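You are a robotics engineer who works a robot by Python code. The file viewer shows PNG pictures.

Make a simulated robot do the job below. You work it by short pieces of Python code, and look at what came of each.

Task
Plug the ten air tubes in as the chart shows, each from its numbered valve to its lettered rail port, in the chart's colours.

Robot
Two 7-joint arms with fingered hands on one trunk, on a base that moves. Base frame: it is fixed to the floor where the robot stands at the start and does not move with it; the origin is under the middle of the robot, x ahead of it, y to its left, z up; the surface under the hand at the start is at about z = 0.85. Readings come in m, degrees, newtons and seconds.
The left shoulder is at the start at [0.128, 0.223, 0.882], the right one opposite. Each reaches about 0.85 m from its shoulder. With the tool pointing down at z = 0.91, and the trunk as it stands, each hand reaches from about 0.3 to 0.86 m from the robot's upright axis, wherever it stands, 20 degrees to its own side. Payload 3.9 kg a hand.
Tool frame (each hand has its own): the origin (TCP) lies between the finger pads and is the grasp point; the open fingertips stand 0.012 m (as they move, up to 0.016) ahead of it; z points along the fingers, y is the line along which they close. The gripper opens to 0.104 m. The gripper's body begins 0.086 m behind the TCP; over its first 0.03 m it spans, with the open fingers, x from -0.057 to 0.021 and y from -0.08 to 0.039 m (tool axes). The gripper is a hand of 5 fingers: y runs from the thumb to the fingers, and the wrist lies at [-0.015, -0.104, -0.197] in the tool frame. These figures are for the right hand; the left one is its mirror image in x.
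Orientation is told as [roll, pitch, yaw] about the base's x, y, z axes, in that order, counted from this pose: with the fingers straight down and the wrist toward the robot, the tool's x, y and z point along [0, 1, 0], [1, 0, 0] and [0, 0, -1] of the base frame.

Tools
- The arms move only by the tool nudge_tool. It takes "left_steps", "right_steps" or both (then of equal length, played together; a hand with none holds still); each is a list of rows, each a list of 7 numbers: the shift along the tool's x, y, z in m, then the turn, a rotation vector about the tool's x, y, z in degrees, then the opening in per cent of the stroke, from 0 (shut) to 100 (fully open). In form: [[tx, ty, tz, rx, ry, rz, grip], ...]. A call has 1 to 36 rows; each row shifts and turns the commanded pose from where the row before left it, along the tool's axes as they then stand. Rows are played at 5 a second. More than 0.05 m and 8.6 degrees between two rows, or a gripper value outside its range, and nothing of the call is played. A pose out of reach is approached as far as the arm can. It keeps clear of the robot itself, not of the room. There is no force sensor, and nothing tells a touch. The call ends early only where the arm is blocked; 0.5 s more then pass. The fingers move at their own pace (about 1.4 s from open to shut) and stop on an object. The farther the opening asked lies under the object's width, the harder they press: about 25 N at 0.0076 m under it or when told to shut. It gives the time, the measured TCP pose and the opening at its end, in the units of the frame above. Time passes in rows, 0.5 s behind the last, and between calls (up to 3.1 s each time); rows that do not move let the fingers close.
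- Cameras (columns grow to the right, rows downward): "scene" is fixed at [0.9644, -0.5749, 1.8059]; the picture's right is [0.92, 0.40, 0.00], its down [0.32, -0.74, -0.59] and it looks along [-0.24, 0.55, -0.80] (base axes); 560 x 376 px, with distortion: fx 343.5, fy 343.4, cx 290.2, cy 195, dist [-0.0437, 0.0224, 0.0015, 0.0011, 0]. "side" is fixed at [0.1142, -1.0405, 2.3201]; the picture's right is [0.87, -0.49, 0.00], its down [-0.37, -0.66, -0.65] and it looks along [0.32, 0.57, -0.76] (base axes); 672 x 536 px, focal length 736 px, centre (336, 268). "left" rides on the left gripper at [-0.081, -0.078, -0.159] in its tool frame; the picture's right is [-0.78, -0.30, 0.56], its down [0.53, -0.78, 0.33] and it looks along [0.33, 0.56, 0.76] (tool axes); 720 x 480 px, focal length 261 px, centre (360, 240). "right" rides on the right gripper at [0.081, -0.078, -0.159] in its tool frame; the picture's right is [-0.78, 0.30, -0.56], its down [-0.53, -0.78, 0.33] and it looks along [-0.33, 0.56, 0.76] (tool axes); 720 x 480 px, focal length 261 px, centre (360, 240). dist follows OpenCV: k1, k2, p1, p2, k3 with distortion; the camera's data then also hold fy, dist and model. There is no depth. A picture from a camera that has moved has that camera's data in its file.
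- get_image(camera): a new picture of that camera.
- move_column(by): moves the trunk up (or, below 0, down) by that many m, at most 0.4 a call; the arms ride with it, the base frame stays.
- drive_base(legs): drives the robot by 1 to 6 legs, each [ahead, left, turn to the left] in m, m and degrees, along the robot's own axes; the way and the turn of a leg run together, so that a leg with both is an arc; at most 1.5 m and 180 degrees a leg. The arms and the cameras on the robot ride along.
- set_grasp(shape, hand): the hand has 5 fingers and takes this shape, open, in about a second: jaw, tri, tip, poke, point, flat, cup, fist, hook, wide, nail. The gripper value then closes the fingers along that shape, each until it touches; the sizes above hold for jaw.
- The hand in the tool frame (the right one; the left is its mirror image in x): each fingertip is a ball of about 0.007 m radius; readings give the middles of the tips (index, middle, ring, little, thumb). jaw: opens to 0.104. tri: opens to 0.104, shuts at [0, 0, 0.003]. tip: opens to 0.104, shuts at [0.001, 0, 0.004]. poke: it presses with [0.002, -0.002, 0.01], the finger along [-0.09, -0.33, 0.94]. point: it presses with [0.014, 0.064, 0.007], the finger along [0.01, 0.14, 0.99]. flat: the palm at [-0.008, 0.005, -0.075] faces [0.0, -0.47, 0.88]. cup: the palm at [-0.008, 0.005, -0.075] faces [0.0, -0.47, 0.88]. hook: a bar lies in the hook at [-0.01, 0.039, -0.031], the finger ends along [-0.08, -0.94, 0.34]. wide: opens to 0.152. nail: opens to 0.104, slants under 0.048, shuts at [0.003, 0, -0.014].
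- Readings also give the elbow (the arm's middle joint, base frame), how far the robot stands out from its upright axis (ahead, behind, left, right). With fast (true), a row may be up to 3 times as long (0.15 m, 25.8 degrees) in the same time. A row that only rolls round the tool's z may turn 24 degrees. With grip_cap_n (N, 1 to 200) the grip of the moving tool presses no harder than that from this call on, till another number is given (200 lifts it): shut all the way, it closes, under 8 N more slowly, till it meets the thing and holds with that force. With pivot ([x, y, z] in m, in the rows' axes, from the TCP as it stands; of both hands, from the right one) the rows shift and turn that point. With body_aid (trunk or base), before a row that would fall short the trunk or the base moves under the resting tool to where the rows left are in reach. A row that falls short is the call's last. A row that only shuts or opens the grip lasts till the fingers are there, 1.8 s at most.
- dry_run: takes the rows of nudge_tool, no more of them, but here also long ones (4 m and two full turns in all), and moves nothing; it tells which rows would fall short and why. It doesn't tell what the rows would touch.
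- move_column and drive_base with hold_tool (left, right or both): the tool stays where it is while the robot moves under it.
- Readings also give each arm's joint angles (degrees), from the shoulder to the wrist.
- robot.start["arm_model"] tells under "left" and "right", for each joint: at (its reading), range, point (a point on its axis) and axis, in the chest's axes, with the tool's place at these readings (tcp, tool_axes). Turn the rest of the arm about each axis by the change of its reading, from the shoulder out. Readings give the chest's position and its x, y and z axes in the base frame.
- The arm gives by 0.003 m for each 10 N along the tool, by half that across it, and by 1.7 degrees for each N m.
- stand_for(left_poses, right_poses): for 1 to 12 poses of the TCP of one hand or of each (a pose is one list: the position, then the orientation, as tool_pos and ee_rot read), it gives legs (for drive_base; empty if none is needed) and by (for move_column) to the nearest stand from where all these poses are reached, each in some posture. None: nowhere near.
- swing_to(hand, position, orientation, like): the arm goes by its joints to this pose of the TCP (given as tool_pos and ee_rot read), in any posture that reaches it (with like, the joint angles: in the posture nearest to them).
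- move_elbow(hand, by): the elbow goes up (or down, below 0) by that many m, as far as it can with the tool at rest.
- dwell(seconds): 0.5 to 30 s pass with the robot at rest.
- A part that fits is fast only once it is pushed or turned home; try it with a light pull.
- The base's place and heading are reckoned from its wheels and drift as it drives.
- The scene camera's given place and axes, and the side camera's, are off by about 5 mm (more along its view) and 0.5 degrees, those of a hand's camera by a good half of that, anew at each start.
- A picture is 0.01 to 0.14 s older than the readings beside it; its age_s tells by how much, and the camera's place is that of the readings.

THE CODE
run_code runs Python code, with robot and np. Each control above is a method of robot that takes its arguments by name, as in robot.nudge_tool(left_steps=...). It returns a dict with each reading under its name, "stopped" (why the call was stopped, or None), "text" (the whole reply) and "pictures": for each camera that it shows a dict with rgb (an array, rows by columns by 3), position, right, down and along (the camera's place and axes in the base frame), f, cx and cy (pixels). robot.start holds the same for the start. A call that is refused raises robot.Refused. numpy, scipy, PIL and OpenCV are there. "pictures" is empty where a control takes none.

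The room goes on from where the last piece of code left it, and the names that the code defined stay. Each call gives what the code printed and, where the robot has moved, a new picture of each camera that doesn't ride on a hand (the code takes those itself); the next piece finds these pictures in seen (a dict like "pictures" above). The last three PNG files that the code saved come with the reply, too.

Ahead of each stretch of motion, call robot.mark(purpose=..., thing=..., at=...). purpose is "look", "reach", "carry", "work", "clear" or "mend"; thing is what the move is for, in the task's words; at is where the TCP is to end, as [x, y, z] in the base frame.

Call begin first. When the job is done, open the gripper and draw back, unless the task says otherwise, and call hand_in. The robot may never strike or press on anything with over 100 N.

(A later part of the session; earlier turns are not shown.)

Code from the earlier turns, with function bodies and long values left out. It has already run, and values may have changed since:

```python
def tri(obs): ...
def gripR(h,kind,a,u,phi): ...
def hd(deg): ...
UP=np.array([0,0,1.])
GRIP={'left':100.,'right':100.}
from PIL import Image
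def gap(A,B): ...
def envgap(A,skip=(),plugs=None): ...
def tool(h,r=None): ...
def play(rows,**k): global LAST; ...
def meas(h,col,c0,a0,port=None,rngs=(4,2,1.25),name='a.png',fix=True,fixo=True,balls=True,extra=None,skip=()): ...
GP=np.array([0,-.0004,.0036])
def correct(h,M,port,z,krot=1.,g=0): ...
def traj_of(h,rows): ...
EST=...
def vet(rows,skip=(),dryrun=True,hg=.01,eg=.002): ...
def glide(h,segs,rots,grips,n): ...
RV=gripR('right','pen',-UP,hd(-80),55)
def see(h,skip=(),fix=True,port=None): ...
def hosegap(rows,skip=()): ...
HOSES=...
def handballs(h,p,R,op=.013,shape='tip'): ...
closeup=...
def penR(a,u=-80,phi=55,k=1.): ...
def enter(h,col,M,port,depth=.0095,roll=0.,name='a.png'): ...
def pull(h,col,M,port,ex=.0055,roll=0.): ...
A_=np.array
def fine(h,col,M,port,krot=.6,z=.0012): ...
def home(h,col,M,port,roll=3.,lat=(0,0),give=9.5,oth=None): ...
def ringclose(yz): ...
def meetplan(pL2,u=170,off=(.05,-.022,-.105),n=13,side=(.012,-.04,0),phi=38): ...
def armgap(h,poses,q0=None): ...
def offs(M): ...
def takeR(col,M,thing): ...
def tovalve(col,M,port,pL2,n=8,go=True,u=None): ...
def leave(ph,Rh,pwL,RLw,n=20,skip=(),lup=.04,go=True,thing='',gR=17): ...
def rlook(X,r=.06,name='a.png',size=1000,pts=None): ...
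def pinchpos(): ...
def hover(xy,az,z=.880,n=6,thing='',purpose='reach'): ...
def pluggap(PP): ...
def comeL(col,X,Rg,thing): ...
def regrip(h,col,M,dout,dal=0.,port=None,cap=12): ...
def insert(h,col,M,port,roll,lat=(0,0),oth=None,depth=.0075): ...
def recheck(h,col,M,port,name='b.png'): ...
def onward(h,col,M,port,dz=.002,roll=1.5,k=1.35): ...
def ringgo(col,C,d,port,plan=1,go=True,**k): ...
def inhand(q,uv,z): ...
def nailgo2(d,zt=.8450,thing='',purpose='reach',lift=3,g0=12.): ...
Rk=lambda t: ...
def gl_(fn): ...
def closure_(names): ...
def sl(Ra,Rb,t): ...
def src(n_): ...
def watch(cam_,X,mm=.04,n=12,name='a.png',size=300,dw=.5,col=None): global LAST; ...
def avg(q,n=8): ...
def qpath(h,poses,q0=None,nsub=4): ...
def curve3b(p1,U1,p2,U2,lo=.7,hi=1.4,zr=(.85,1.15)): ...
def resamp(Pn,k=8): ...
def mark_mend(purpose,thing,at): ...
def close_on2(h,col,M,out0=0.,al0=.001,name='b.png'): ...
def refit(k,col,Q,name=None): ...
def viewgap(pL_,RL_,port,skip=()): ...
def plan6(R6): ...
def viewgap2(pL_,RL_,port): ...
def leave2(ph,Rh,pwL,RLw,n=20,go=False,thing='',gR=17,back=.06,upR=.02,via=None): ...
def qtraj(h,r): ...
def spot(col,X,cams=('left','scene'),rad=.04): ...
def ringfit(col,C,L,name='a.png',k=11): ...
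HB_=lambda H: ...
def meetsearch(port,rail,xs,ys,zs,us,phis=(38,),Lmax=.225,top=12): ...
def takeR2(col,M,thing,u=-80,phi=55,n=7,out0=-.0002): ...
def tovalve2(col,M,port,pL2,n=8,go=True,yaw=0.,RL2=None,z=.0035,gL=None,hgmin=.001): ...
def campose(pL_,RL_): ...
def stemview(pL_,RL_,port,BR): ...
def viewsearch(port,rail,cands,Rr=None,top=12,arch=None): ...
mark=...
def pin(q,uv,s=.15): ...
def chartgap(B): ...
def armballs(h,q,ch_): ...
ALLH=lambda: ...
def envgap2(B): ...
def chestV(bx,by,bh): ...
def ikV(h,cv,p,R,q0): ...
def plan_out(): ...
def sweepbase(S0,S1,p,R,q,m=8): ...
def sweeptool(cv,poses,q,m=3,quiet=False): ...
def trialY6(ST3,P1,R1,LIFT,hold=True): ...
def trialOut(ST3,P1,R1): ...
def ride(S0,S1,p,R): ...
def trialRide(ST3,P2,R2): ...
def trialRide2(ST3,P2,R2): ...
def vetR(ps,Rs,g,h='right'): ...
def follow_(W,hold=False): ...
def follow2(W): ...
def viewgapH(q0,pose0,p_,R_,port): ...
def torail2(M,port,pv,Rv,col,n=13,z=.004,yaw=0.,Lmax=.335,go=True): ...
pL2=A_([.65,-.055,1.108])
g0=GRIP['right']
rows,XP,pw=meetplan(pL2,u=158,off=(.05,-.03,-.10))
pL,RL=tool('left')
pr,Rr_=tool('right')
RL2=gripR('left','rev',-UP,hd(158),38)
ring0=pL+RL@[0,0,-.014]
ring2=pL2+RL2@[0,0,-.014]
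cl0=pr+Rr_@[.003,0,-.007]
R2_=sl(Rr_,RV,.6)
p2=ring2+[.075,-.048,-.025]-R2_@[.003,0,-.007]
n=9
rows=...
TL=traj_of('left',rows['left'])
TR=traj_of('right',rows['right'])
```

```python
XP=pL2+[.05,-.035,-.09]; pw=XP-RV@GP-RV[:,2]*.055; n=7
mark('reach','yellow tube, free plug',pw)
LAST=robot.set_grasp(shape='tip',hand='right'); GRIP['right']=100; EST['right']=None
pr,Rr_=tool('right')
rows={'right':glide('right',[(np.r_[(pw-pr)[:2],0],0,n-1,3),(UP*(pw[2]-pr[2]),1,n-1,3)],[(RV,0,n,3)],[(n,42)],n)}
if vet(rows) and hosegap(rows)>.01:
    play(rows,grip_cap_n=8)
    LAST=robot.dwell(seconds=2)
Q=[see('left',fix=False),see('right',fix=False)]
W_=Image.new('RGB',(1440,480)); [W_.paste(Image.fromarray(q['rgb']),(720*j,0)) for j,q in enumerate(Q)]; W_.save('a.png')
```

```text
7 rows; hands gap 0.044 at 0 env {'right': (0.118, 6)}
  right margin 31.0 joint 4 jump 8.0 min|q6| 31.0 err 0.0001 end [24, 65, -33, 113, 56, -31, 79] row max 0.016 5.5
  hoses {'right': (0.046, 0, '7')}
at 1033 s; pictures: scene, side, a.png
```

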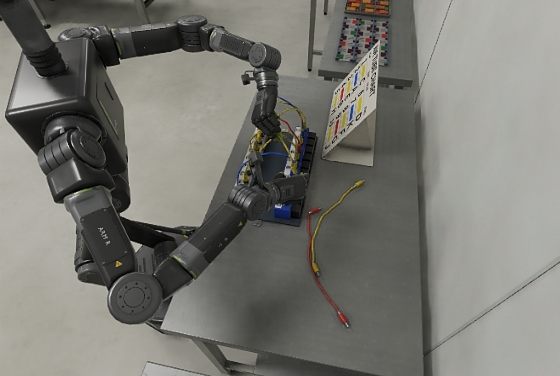

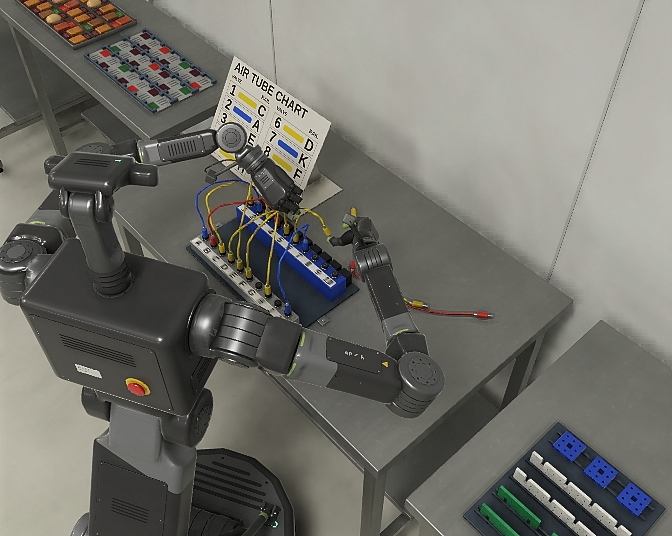

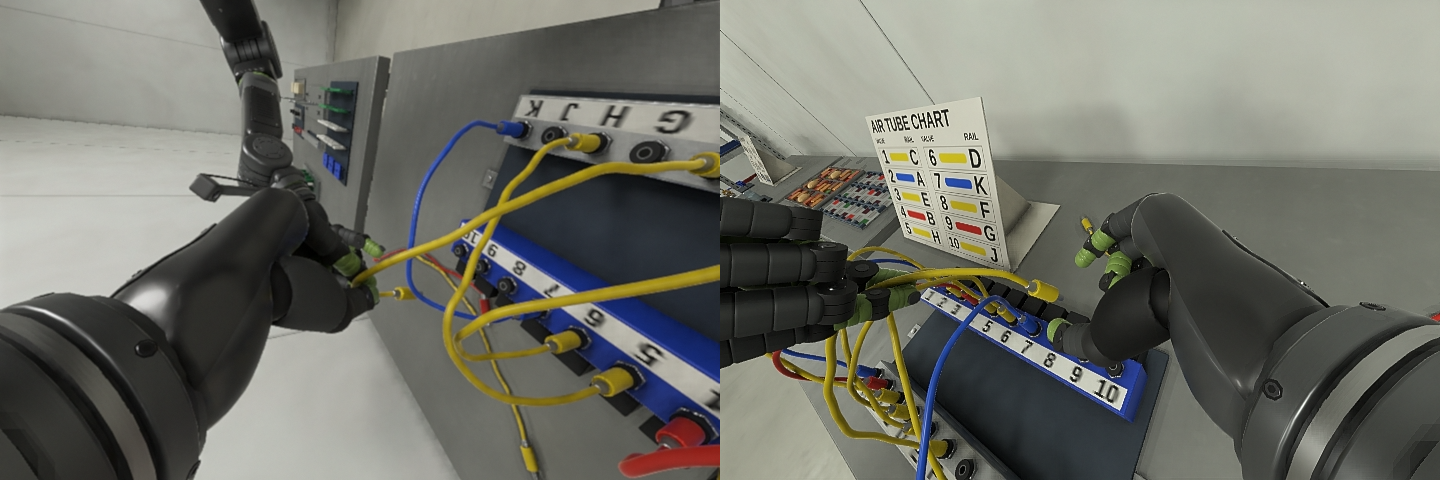

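```python
X=tri([(Q[0],(403,293)),(Q[1],(1043-720,291))]); print(X)
X=X[0] if isinstance(X,tuple) else X
M=meas('right','Y',A_(X),A_([.15,-.25,-1])/1.04,rngs=(8,5,3,2,1.25),name='a.png')
print(M['c'].round(4),M['a'].round(3))
import inspect
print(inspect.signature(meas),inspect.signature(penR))
src('penR'); src('approach'); src('close_on'); src('gripok')
```

```text
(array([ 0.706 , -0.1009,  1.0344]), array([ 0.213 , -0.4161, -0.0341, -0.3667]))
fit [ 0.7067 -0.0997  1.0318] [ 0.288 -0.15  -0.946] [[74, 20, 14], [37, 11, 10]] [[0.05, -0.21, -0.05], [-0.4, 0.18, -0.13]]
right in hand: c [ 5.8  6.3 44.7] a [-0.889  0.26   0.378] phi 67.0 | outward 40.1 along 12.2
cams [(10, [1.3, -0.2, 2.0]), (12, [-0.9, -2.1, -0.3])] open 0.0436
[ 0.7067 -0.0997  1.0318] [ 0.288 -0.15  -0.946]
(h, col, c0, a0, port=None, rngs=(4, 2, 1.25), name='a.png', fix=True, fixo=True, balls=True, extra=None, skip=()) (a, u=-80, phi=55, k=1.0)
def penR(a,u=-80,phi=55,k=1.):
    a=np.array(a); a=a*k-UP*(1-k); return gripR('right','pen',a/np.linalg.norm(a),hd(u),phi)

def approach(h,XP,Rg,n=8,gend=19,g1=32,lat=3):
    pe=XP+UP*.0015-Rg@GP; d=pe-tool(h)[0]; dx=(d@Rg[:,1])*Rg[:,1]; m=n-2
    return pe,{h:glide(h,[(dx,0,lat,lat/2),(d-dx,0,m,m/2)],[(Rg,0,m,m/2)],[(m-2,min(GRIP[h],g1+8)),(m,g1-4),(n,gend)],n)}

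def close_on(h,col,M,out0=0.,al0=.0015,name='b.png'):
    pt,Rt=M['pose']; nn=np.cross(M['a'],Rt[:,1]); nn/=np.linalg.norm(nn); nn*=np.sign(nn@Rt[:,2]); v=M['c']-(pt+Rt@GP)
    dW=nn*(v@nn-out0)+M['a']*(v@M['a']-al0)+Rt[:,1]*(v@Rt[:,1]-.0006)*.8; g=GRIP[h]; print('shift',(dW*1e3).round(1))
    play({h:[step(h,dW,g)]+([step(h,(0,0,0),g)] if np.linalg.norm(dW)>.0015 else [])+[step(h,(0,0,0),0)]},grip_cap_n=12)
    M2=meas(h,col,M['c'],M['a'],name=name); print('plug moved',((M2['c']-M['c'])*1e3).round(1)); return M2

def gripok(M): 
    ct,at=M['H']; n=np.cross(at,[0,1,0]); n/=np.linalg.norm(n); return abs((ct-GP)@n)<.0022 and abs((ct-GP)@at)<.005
at 1033 s; pictures: a.png
```

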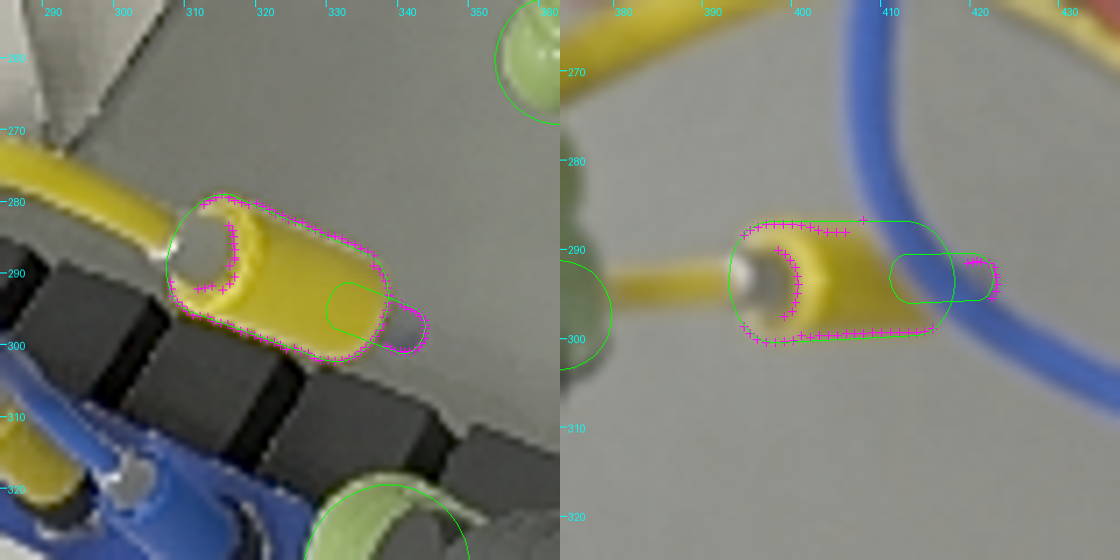

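```python
M=takeR2('Y',M,'yellow tube, free plug',u=-80,phi=55,n=6)
```

```text
plug gap [0.029, 0.02, 0.011, 0.007, 0.004, 0.002]
6 rows; hands gap 0.068 at 4 env {'right': (0.09, 3)}
  right margin 27.0 joint 4 jump 14.0 min|q6| 30.0 err 0.0001 end [23, 54, -32, 117, 24, -41, 83] row max 0.016 7.2
  hoses {'right': (0.043, 3, '7')}
fit [ 0.7055 -0.1008  1.0319] [ 0.27  -0.157 -0.95 ] [[48, 0, 17], [30, 14, 8]] [[-0.06, None, -0.05], [-0.16, -0.32, -0.14]]
right in hand: c [-1.7 -2.3  3.8] a [-0.823 -0.018  0.567] phi 55.4 | outward -0.8 along 1.5
cams [(11, [0.5, -1.6, 2.2]), (12, [-0.8, -2.2, -0.3])] open 0.0187
shift [-1.7 -1.  -0.9]
fit [ 0.7056 -0.0991  1.0319] [ 0.263 -0.135 -0.955] [[24, 0, 16], [28, 14, 10]] [[-0.1, None, 0.04], [-0.2, -0.42, -0.23]]
right in hand: c [ 0.6 -0.1  4.9] a [-0.81  -0.023  0.586] phi 54.1 | outward 1.5 along 0.3
cams [(11, [0.4, -0.5, 1.3]), (12, [-0.8, -2.1, -0.2])] open 0.0092
plug moved [ 0.1  1.8 -0. ]
True
at 1038 s; pictures: scene, side, a.png, b.png
```

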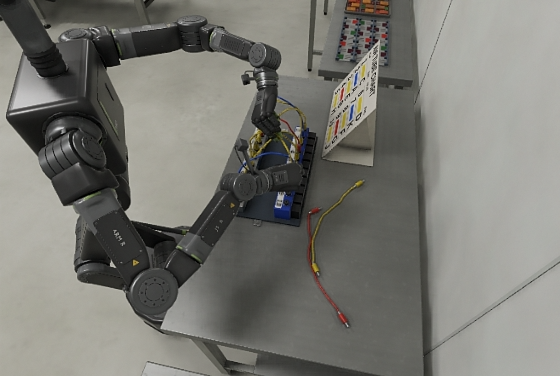

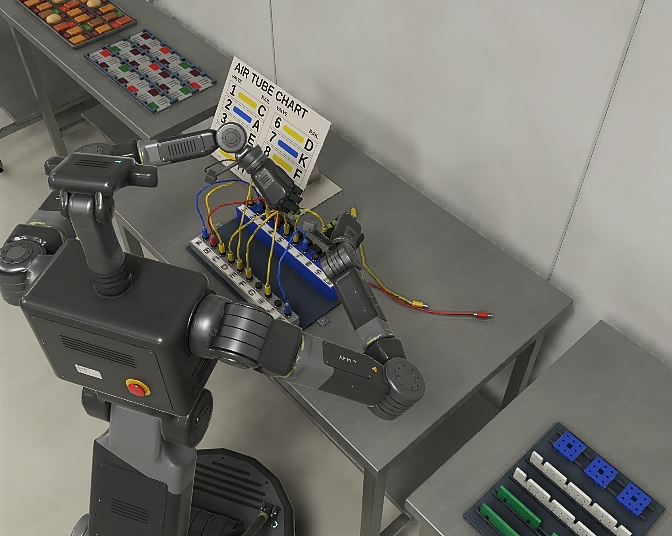

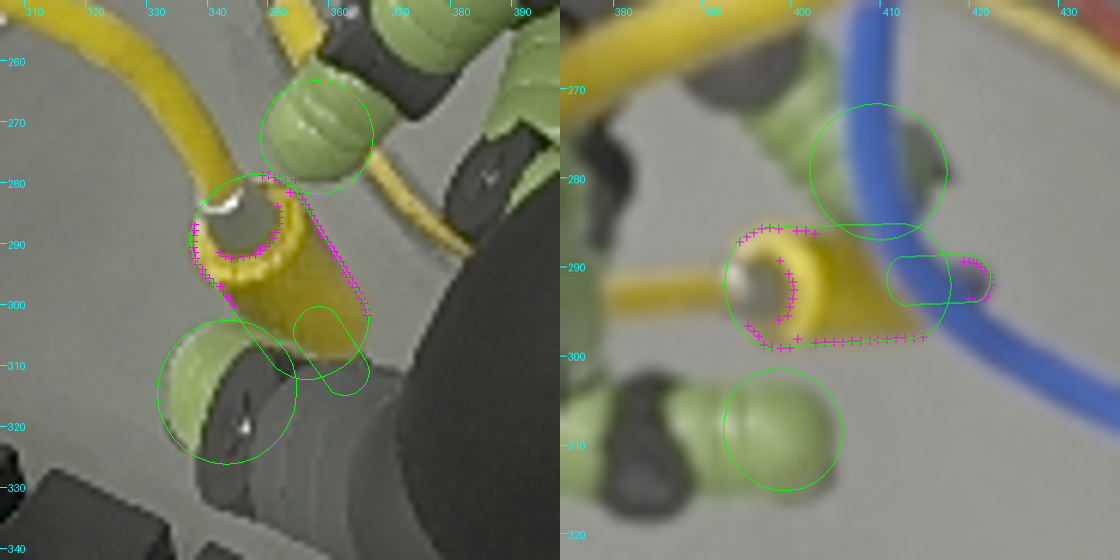

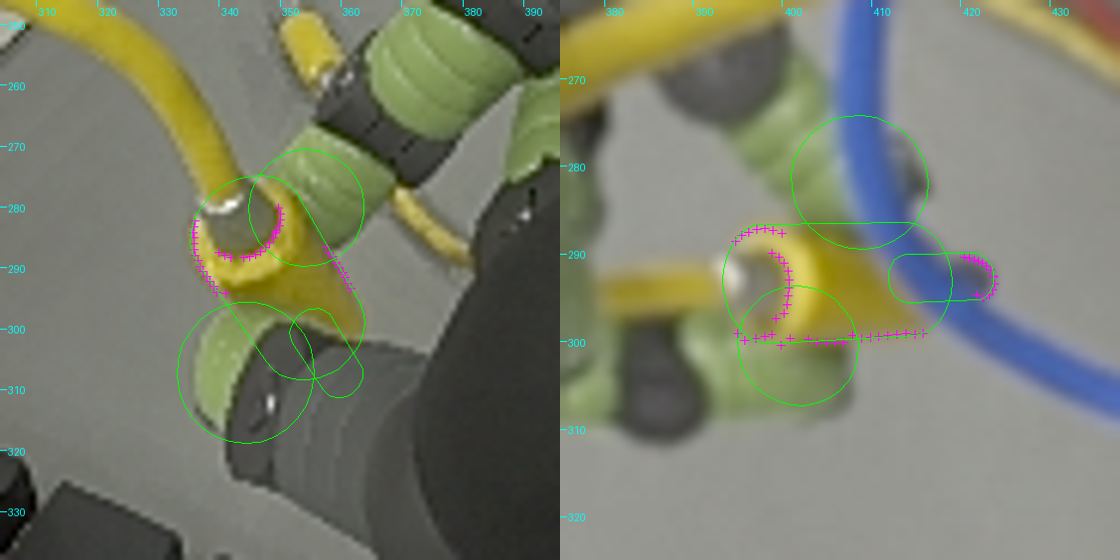

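```python
arch8=A_([[.537,.006,.934],[.54,.004,.975],[.555,-.003,1.015],[.585,-.018,1.052],[.62,-.035,1.078],[.655,-.052,1.08],[.68,-.064,1.055],[.691,-.069,1.015],[.692,-.07,.975]])
arch8=resamp(arch8,60)[0]
cands=[(A_([x,y,z]),u,38) for x in np.arange(.60,.651,.01) for y in np.arange(-.07,-.019,.01) for z in (1.125,1.135) for u in (150,158,165)]
out=viewsearch('8','F',cands,top=20,arch=arch8)
src('fine'); src('closeup'); src('insert'); src('pull'); src('enter'); src('home')
```

```text
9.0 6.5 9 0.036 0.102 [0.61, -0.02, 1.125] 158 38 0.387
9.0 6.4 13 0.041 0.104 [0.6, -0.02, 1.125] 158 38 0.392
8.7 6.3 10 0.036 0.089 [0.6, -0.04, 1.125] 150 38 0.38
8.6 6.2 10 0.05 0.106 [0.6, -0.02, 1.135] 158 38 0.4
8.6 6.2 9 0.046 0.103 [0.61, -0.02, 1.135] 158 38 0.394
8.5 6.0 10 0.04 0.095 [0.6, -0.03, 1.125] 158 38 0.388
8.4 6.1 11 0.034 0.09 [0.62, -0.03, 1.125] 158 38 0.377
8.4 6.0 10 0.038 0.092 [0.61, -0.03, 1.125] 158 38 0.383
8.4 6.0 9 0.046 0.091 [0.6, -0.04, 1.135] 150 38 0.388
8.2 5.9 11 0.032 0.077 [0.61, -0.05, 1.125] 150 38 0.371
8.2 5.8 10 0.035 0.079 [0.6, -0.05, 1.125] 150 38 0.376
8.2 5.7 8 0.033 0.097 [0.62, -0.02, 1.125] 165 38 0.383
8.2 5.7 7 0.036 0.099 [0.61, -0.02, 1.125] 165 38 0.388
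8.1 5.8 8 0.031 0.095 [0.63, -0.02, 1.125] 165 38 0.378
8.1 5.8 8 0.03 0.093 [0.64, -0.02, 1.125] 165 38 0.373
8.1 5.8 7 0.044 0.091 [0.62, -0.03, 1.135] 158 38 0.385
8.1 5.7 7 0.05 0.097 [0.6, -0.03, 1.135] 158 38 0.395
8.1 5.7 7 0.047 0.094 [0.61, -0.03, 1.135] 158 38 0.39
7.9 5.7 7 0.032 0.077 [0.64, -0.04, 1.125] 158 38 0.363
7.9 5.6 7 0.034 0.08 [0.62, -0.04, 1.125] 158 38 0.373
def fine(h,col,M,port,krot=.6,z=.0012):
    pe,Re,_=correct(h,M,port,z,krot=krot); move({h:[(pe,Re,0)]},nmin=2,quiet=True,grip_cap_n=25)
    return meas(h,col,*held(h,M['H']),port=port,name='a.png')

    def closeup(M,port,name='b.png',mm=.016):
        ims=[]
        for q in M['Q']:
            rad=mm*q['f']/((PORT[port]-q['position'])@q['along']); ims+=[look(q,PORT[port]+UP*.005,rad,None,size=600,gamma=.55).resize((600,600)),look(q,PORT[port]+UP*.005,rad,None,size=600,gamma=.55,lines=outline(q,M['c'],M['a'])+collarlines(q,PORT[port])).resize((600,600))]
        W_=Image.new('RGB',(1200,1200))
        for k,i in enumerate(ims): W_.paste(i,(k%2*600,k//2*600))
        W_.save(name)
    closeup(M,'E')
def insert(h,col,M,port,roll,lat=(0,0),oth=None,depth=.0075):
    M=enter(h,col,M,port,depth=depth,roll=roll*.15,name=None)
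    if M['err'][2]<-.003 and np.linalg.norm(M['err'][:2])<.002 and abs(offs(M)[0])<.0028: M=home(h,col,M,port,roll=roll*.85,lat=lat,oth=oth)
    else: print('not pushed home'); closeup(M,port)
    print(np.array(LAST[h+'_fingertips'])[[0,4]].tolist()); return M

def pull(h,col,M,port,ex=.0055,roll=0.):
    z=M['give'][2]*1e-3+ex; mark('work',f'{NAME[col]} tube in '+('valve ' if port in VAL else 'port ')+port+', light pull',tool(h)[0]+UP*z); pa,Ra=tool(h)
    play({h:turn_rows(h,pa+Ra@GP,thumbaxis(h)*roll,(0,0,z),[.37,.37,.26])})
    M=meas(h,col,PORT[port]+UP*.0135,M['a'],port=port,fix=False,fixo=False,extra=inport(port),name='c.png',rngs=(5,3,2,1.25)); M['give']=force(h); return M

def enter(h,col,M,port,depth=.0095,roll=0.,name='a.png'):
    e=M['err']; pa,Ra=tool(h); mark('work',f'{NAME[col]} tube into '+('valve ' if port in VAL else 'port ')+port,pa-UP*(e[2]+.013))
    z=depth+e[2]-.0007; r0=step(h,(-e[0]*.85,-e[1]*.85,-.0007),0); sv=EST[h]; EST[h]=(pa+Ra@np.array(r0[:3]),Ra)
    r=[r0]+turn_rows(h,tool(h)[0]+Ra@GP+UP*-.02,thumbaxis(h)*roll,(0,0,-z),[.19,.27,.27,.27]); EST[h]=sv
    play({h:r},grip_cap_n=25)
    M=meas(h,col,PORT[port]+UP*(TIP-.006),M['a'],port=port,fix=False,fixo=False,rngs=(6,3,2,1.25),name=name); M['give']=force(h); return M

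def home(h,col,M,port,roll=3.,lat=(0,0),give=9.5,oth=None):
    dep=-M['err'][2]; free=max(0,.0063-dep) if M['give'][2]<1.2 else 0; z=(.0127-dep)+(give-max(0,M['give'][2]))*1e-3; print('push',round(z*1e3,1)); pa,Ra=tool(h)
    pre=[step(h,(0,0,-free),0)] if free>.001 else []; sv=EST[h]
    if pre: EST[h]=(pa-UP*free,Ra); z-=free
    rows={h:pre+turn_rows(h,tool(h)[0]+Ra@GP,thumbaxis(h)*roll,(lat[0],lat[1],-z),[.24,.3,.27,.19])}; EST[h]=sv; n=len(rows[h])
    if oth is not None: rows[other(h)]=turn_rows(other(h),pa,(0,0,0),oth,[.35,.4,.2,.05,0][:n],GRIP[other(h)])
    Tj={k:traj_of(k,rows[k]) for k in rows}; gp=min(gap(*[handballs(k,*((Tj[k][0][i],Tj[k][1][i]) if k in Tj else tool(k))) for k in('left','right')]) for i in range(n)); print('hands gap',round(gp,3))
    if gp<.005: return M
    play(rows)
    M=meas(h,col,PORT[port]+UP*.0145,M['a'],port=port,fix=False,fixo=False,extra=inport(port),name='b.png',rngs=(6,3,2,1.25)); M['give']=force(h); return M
at 1038 s; pictures: none, as the robot has not moved
```

```python
pLv=A_([.62,-.037,1.128])
M0=M
M=tovalve2('Y',M,'8',pLv,n=10,gL=24.,go=False)
pe,Re,_=correct('right',M0,'8',.0035,krot=1.); print(pe.round(4),Re.round(2))
```

```text
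10 rows; hands gap 0.059 at 3 env {'right': (0.022, 9), 'left': (0.145, 0)}
  right margin 26.0 joint 4 jump 2.0 min|q6| 31.0 err 0.0001 end [19, 47, -36, 106, 31, -31, 86] row max 0.017 3.4
  left margin 34.0 joint 2 jump 2.0 min|q6| 59.0 err 0.0001 end [86, 18, -80, 80, 120, -59, -100] row max 0.009 0.0
  hoses {'right': (0.029, 7, '7'), 'left': (0.034, 0, '7')}
hands gap at home 0.087 env 0.004 view {'5': 8, '6': 16, '7': 15}
[ 0.6926 -0.0744  0.9557] [[-0.1   0.99 -0.1 ]
 [ 0.58  0.14  0.8 ]
 [ 0.81  0.03 -0.59]]
at 1038 s; pictures: scene, side
```

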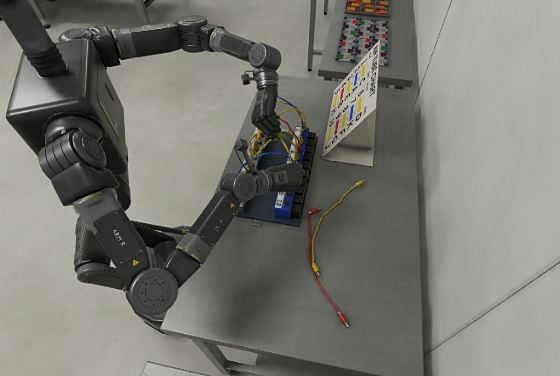

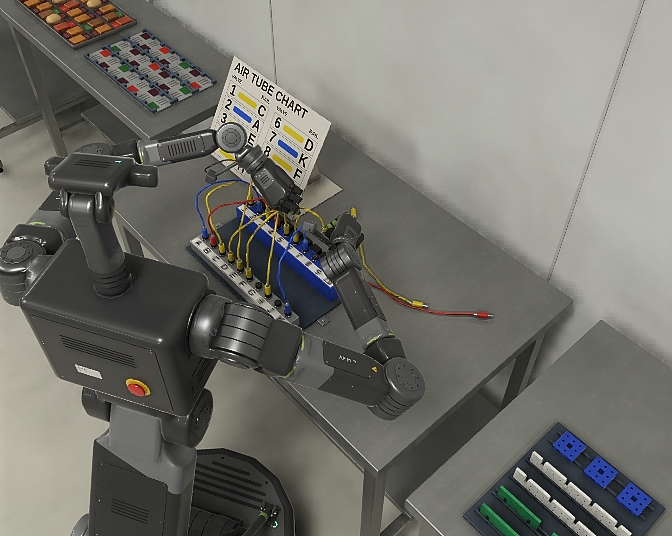

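```python
M=tovalve2('Y',M0,'8',pLv,n=10,gL=24.,go=True)
closeup(M,'8')
```

```text
10 rows; hands gap 0.059 at 3 env {'right': (0.022, 9), 'left': (0.145, 0)}
  right margin 26.0 joint 4 jump 2.0 min|q6| 31.0 err 0.0001 end [19, 47, -36, 106, 31, -31, 86] row max 0.017 3.4
  left margin 34.0 joint 2 jump 2.0 min|q6| 59.0 err 0.0001 end [86, 18, -80, 80, 120, -59, -100] row max 0.009 0.0
  hoses {'right': (0.029, 7, '7'), 'left': (0.034, 0, '7')}
hands gap at home 0.087 env 0.004 view {'5': 8, '6': 16, '7': 15}
fit [ 0.6914 -0.0698  0.9534] [ 0.01   0.001 -1.   ] [[32, 0, 17], [33, 16, 9]] [[0.01, None, -0.02], [0.02, -0.01, -0.33]]
right in hand: c [ 0.7 -0.6  5.4] a [-0.806 -0.021  0.591] phi 53.8 | outward 1.9 along 0.6
tip - port [-0.4  0.3  3.6] tilt 0.6 cams [(7, [1.1, -1.0, 1.5]), (11, [-1.2, -2.5, -0.1])] open 0.0075
at 1040 s; pictures: scene, side, a.png, b.png
```

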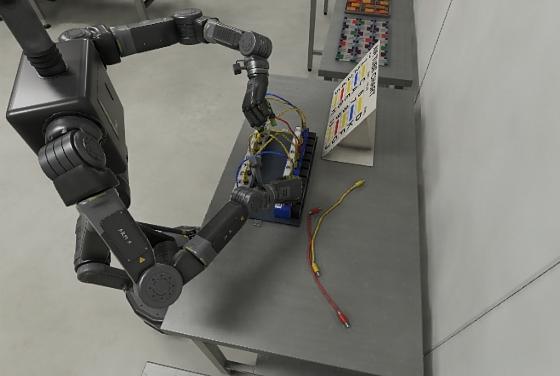

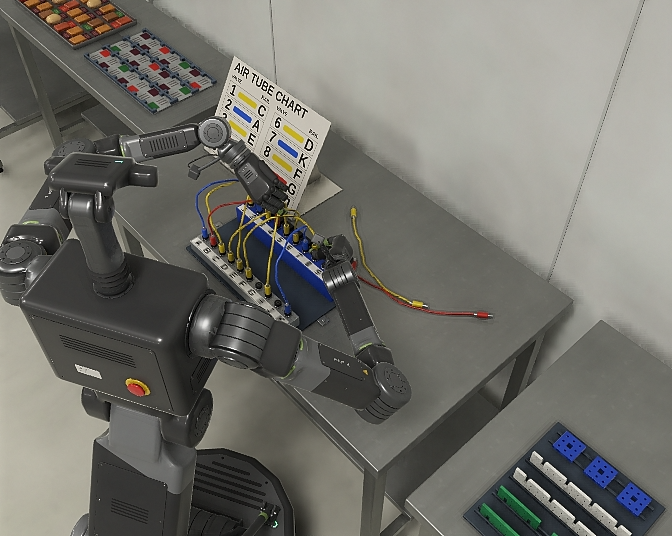

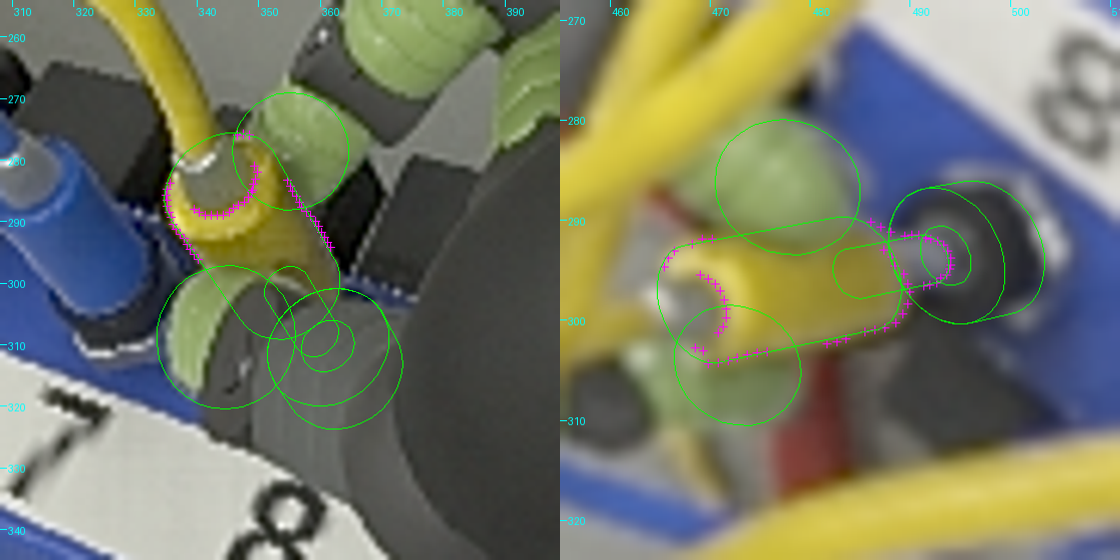

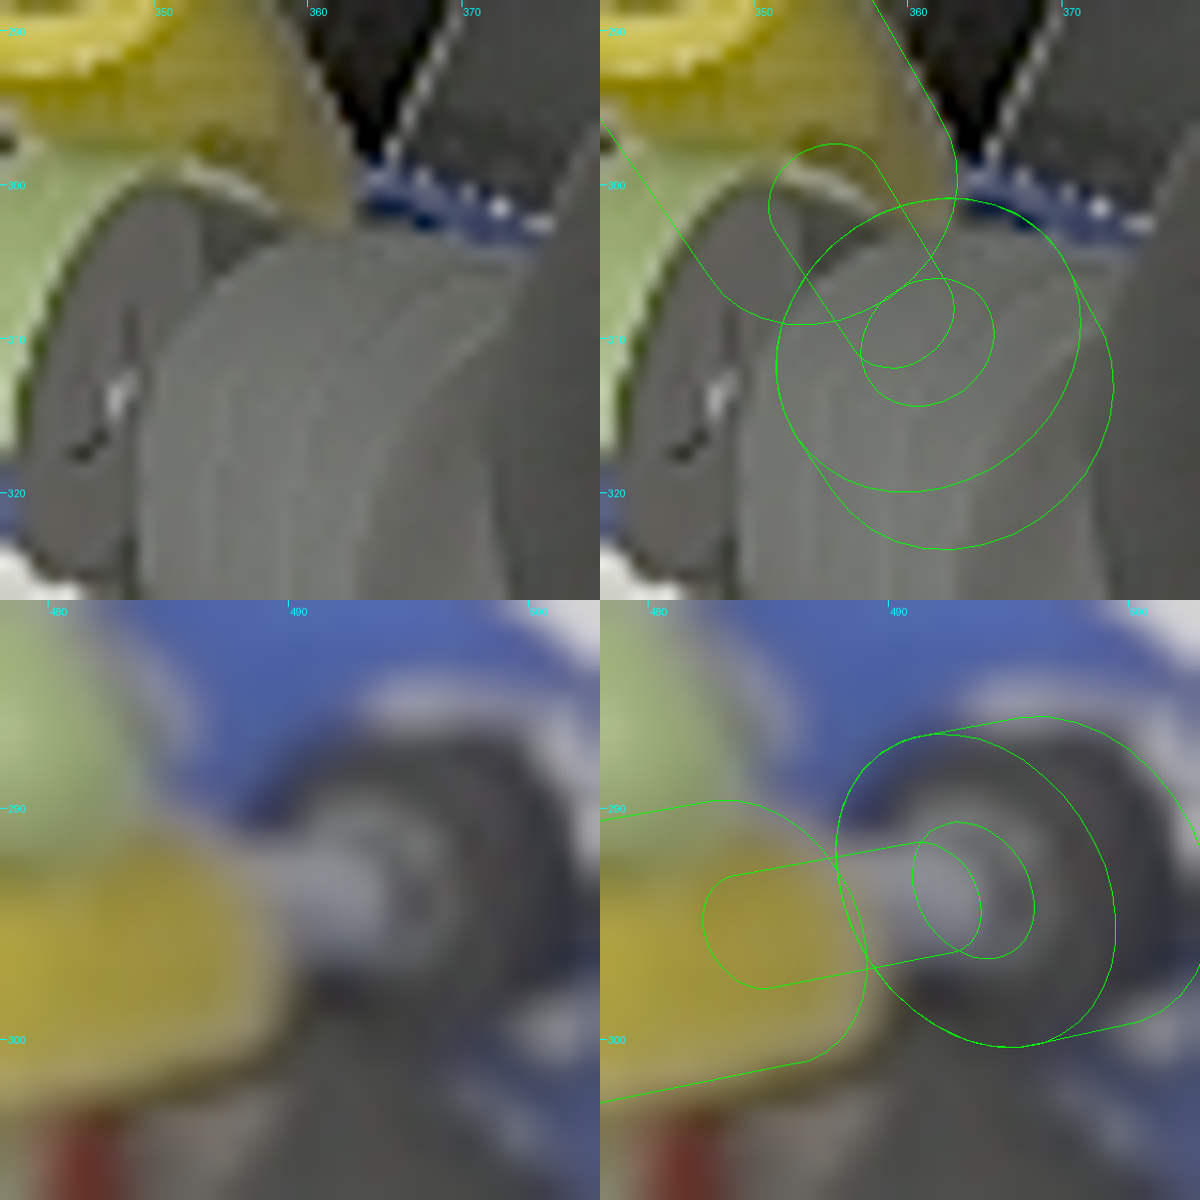

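```python
M=fine('right','Y',M,'8'); closeup(M,'8'); print(offs(M), np.array(LAST['right_fingertips'])[[0,4]].tolist())
```

```text
fit [ 0.6924 -0.07    0.9505] [-0.02   0.014 -1.   ] [[21, 0, 17], [35, 10, 9]] [[-0.01, None, -0.04], [0.07, -0.06, -0.31]]
right in hand: c [ 1.1 -0.1  6. ] a [-0.797 -0.04   0.603] phi 52.9 | outward 2.5 along 0.6
tip - port [-0.2  0.5  0.7] tilt 1.4 cams [(8, [1.4, -1.0, 1.2]), (11, [-1.2, -2.5, -0.2])] open 0.0062
(np.float64(0.0025317919161498073), np.float64(0.0005586362639017972), np.float64(-0.0001261888950002049)) [[0.001, 0.0098, 0.0043], [0.0012, -0.0109, 0.004]]
at 1041 s; pictures: scene, side, a.png, b.png
```

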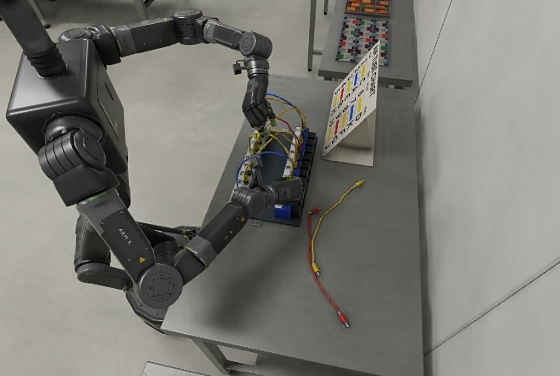

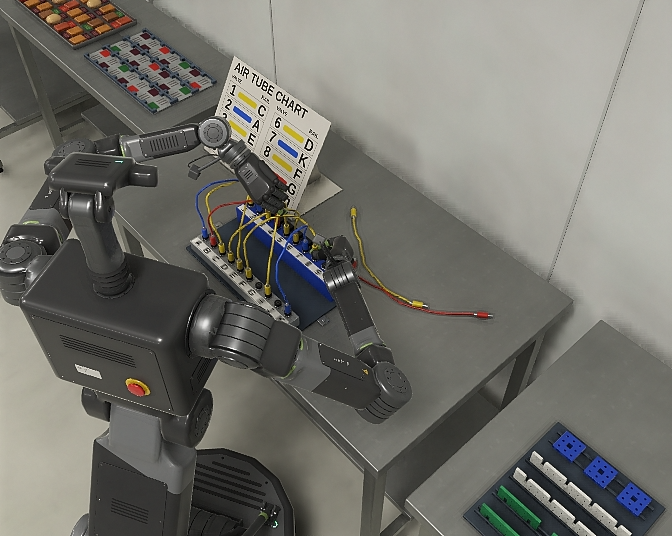

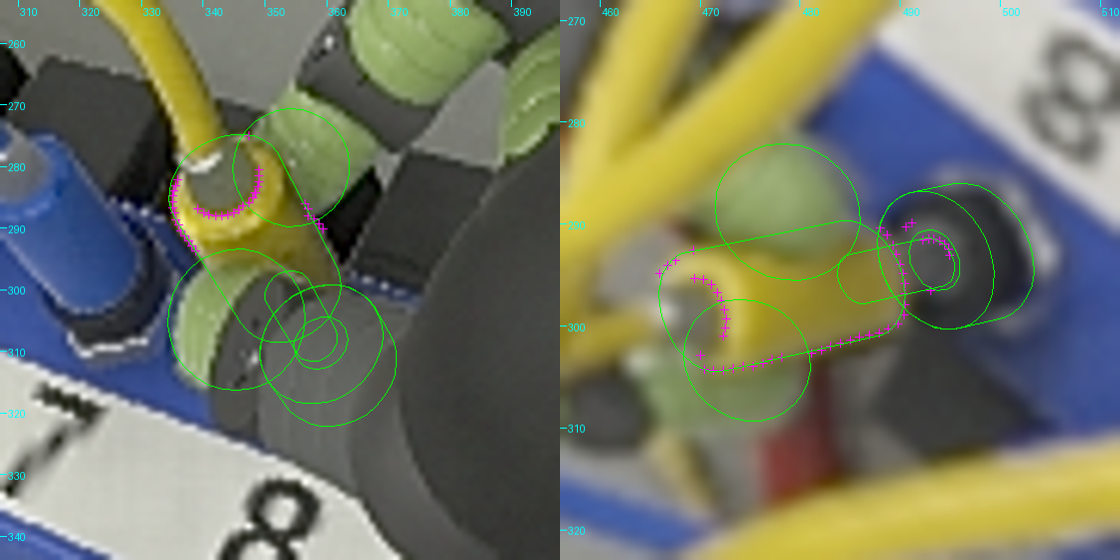

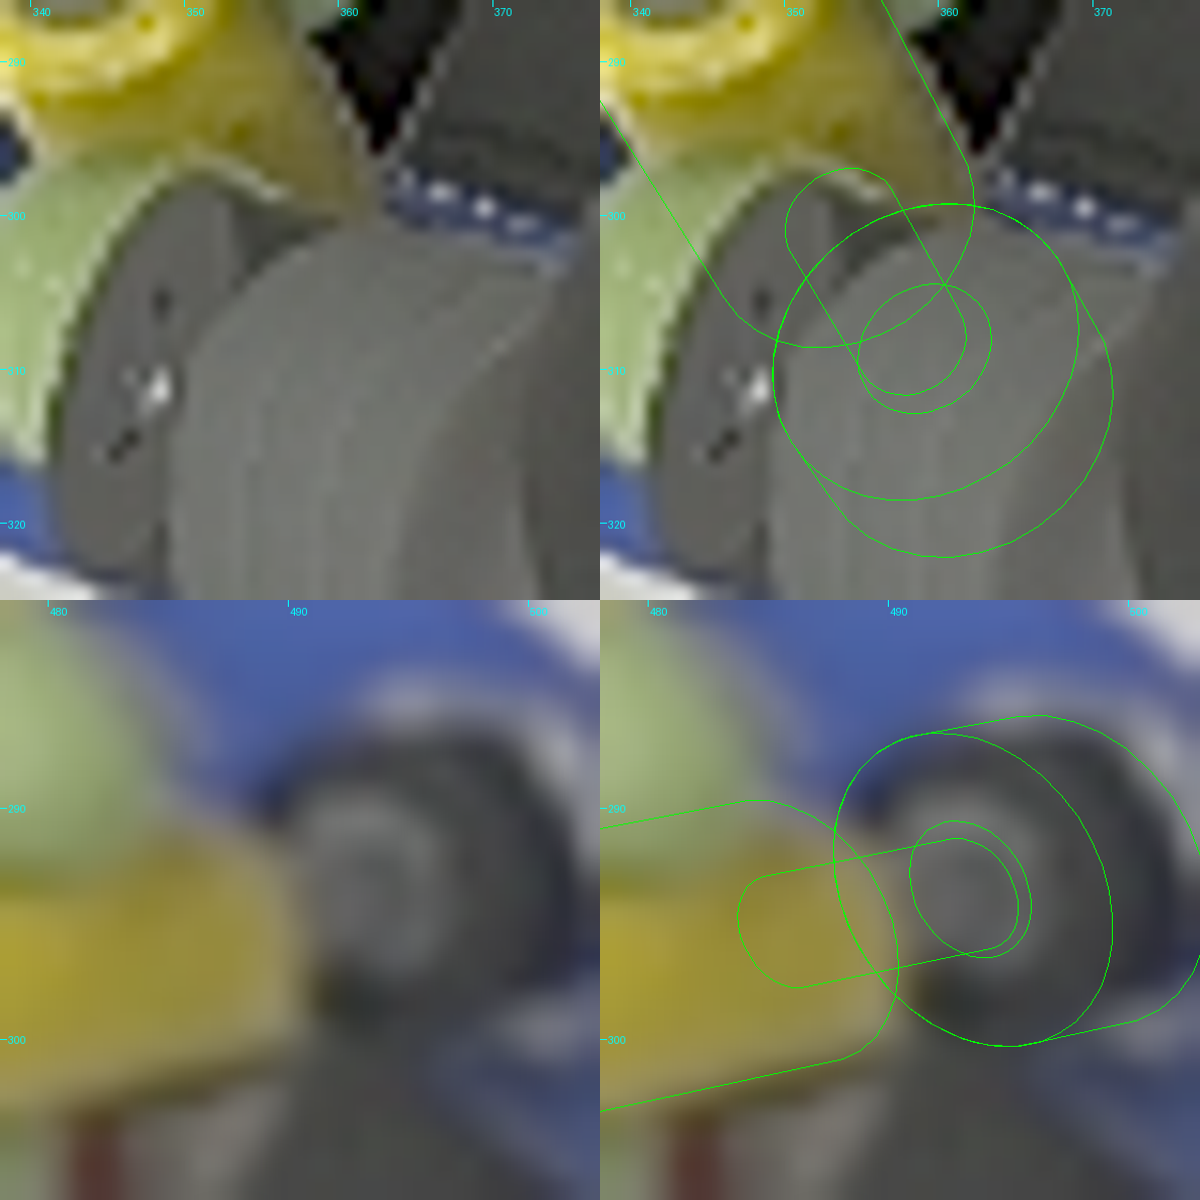

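```python
M=enter('right','Y',M,'8',depth=.0075,roll=.75); print(offs(M), np.array(LAST['right_fingertips'])[[0,4]].tolist()); src('regrip')
```

```text
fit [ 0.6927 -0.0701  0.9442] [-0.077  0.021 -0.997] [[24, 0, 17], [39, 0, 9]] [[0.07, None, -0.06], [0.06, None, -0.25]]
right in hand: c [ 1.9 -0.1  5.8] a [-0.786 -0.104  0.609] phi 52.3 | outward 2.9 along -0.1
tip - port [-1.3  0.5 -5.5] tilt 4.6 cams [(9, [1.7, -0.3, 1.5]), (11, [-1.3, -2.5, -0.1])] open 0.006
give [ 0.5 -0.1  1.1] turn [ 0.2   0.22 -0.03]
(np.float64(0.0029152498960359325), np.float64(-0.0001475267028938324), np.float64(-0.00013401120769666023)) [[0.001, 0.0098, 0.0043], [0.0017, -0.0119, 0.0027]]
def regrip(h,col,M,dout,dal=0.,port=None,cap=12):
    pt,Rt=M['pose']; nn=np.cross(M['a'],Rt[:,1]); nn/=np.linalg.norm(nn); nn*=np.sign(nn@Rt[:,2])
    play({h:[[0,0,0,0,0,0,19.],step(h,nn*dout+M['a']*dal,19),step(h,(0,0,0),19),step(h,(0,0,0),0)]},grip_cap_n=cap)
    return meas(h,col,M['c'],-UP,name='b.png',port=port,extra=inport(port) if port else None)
at 1043 s; pictures: scene, side, a.png
```

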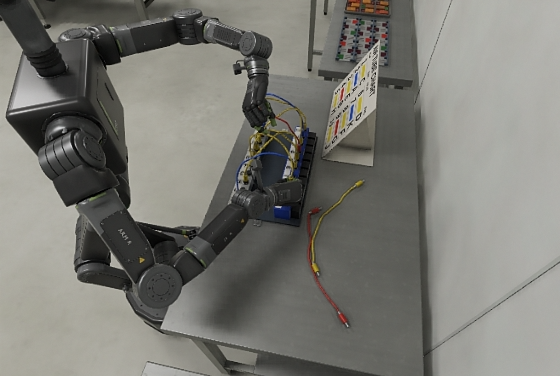

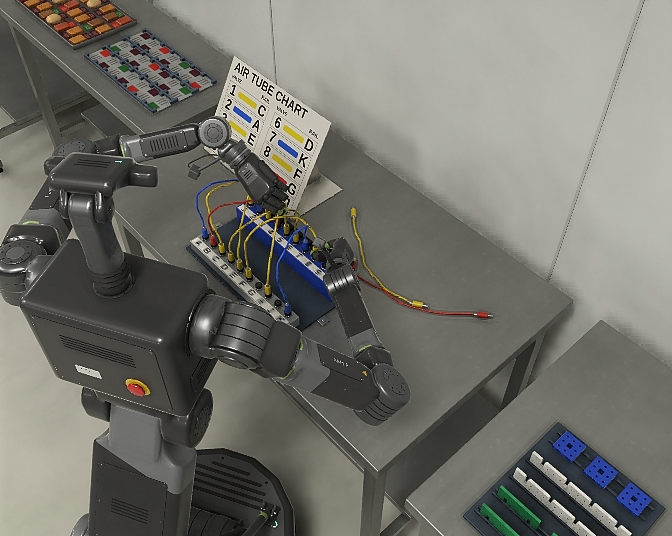

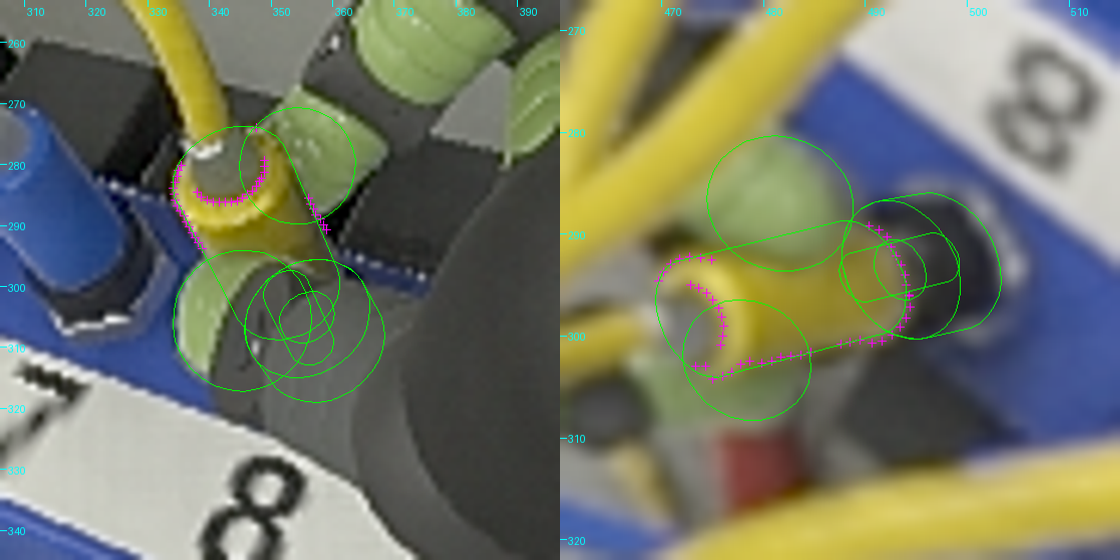

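```python
M=home('right','Y',M,'8',roll=4.25,lat=(-.0008,.0014)); print(offs(M), np.array(LAST['right_fingertips'])[[0,4]].tolist())
```

```text
push 15.5
hands gap 0.088
fit [ 0.6924 -0.0692  0.9367] [-0.05  -0.021 -0.999] [[40, 0, 16], [38, 0, 10]] [[-0.02, None, -0.09], [0.09, None, -0.45]]
right in hand: c [3.1 0.5 5.3] a [-0.81  -0.164  0.562] phi 55.2 | outward 3.2 along -1.7
tip - port [ -0.9   0.4 -13.1] tilt 3.1 cams [(9, [0.7, -1.3, 1.0]), (12, [-1.8, -2.4, -0.3])] open 0.0055
give [ 0.6 -1.   7.7] turn [ 0.66 -0.12  0.12]
(np.float64(0.003218585834140119), np.float64(-0.0017222088205279425), np.float64(0.0005004922049896215)) [[0.001, 0.0098, 0.0043], [0.003, -0.0115, 0.0029]]
at 1044 s; pictures: scene, side, b.png
```

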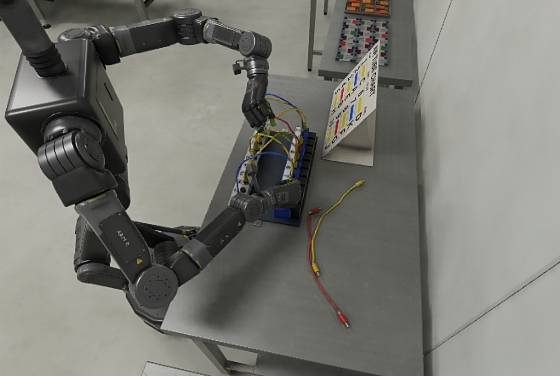

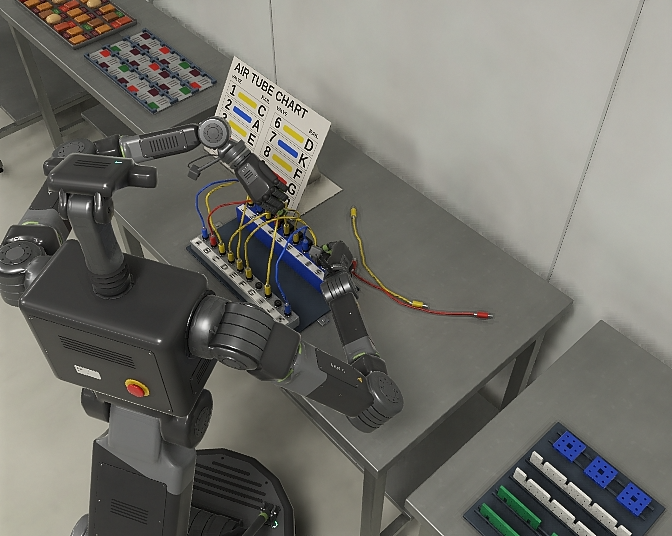

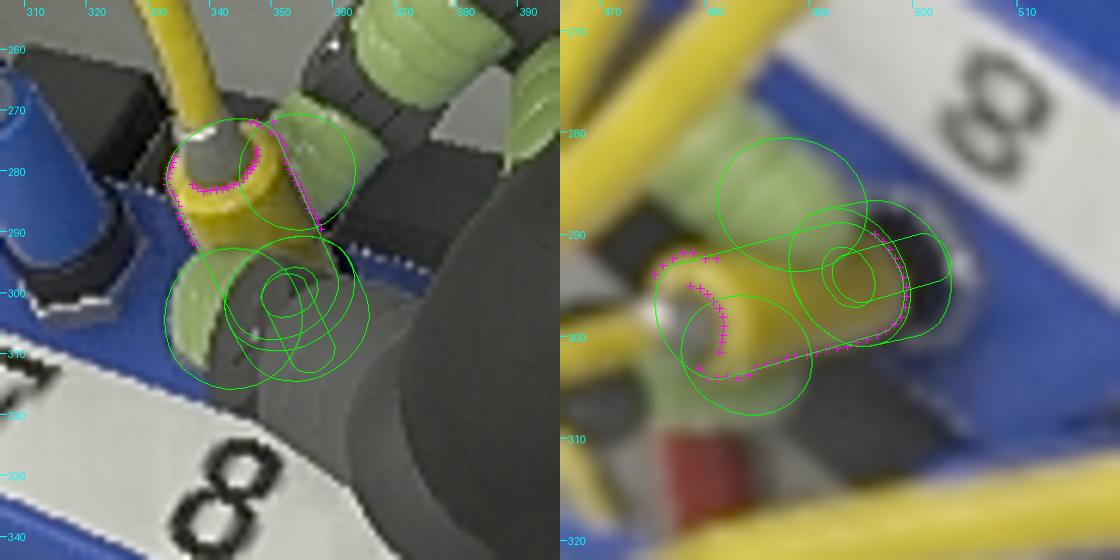

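```python
M=pull('right','Y',M,'8',ex=.0045,roll=-5); print(offs(M), np.array(LAST['right_fingertips'])[[0,4]].tolist())
```

```text
fit [ 0.6914 -0.0695  0.9377] [ 0.033 -0.011 -0.999] [[30, 0, 17], [37, 0, 9]] [[0.09, None, -0.08], [0.12, None, -0.12]]
right in hand: c [ 0.4 -0.6  5.4] a [-0.816  0.011  0.578] phi 54.7 | outward 1.7 along 0.7
tip - port [  0.2   0.3 -12.1] tilt 2.0 cams [(8, [0.6, -1.2, 1.0]), (11, [-1.3, -2.0, 0.7])] open 0.0072
give [ 0.2  0.4 -1.2] turn [-0.06  0.06 -0.03]
(np.float64(0.0017197463570968385), np.float64(0.0006686459103728509), np.float64(-0.0005677551415843173)) [[0.001, 0.0098, 0.0043], [-0.0006, -0.0132, 0.0033]]
at 1045 s; pictures: scene, side, c.png
```

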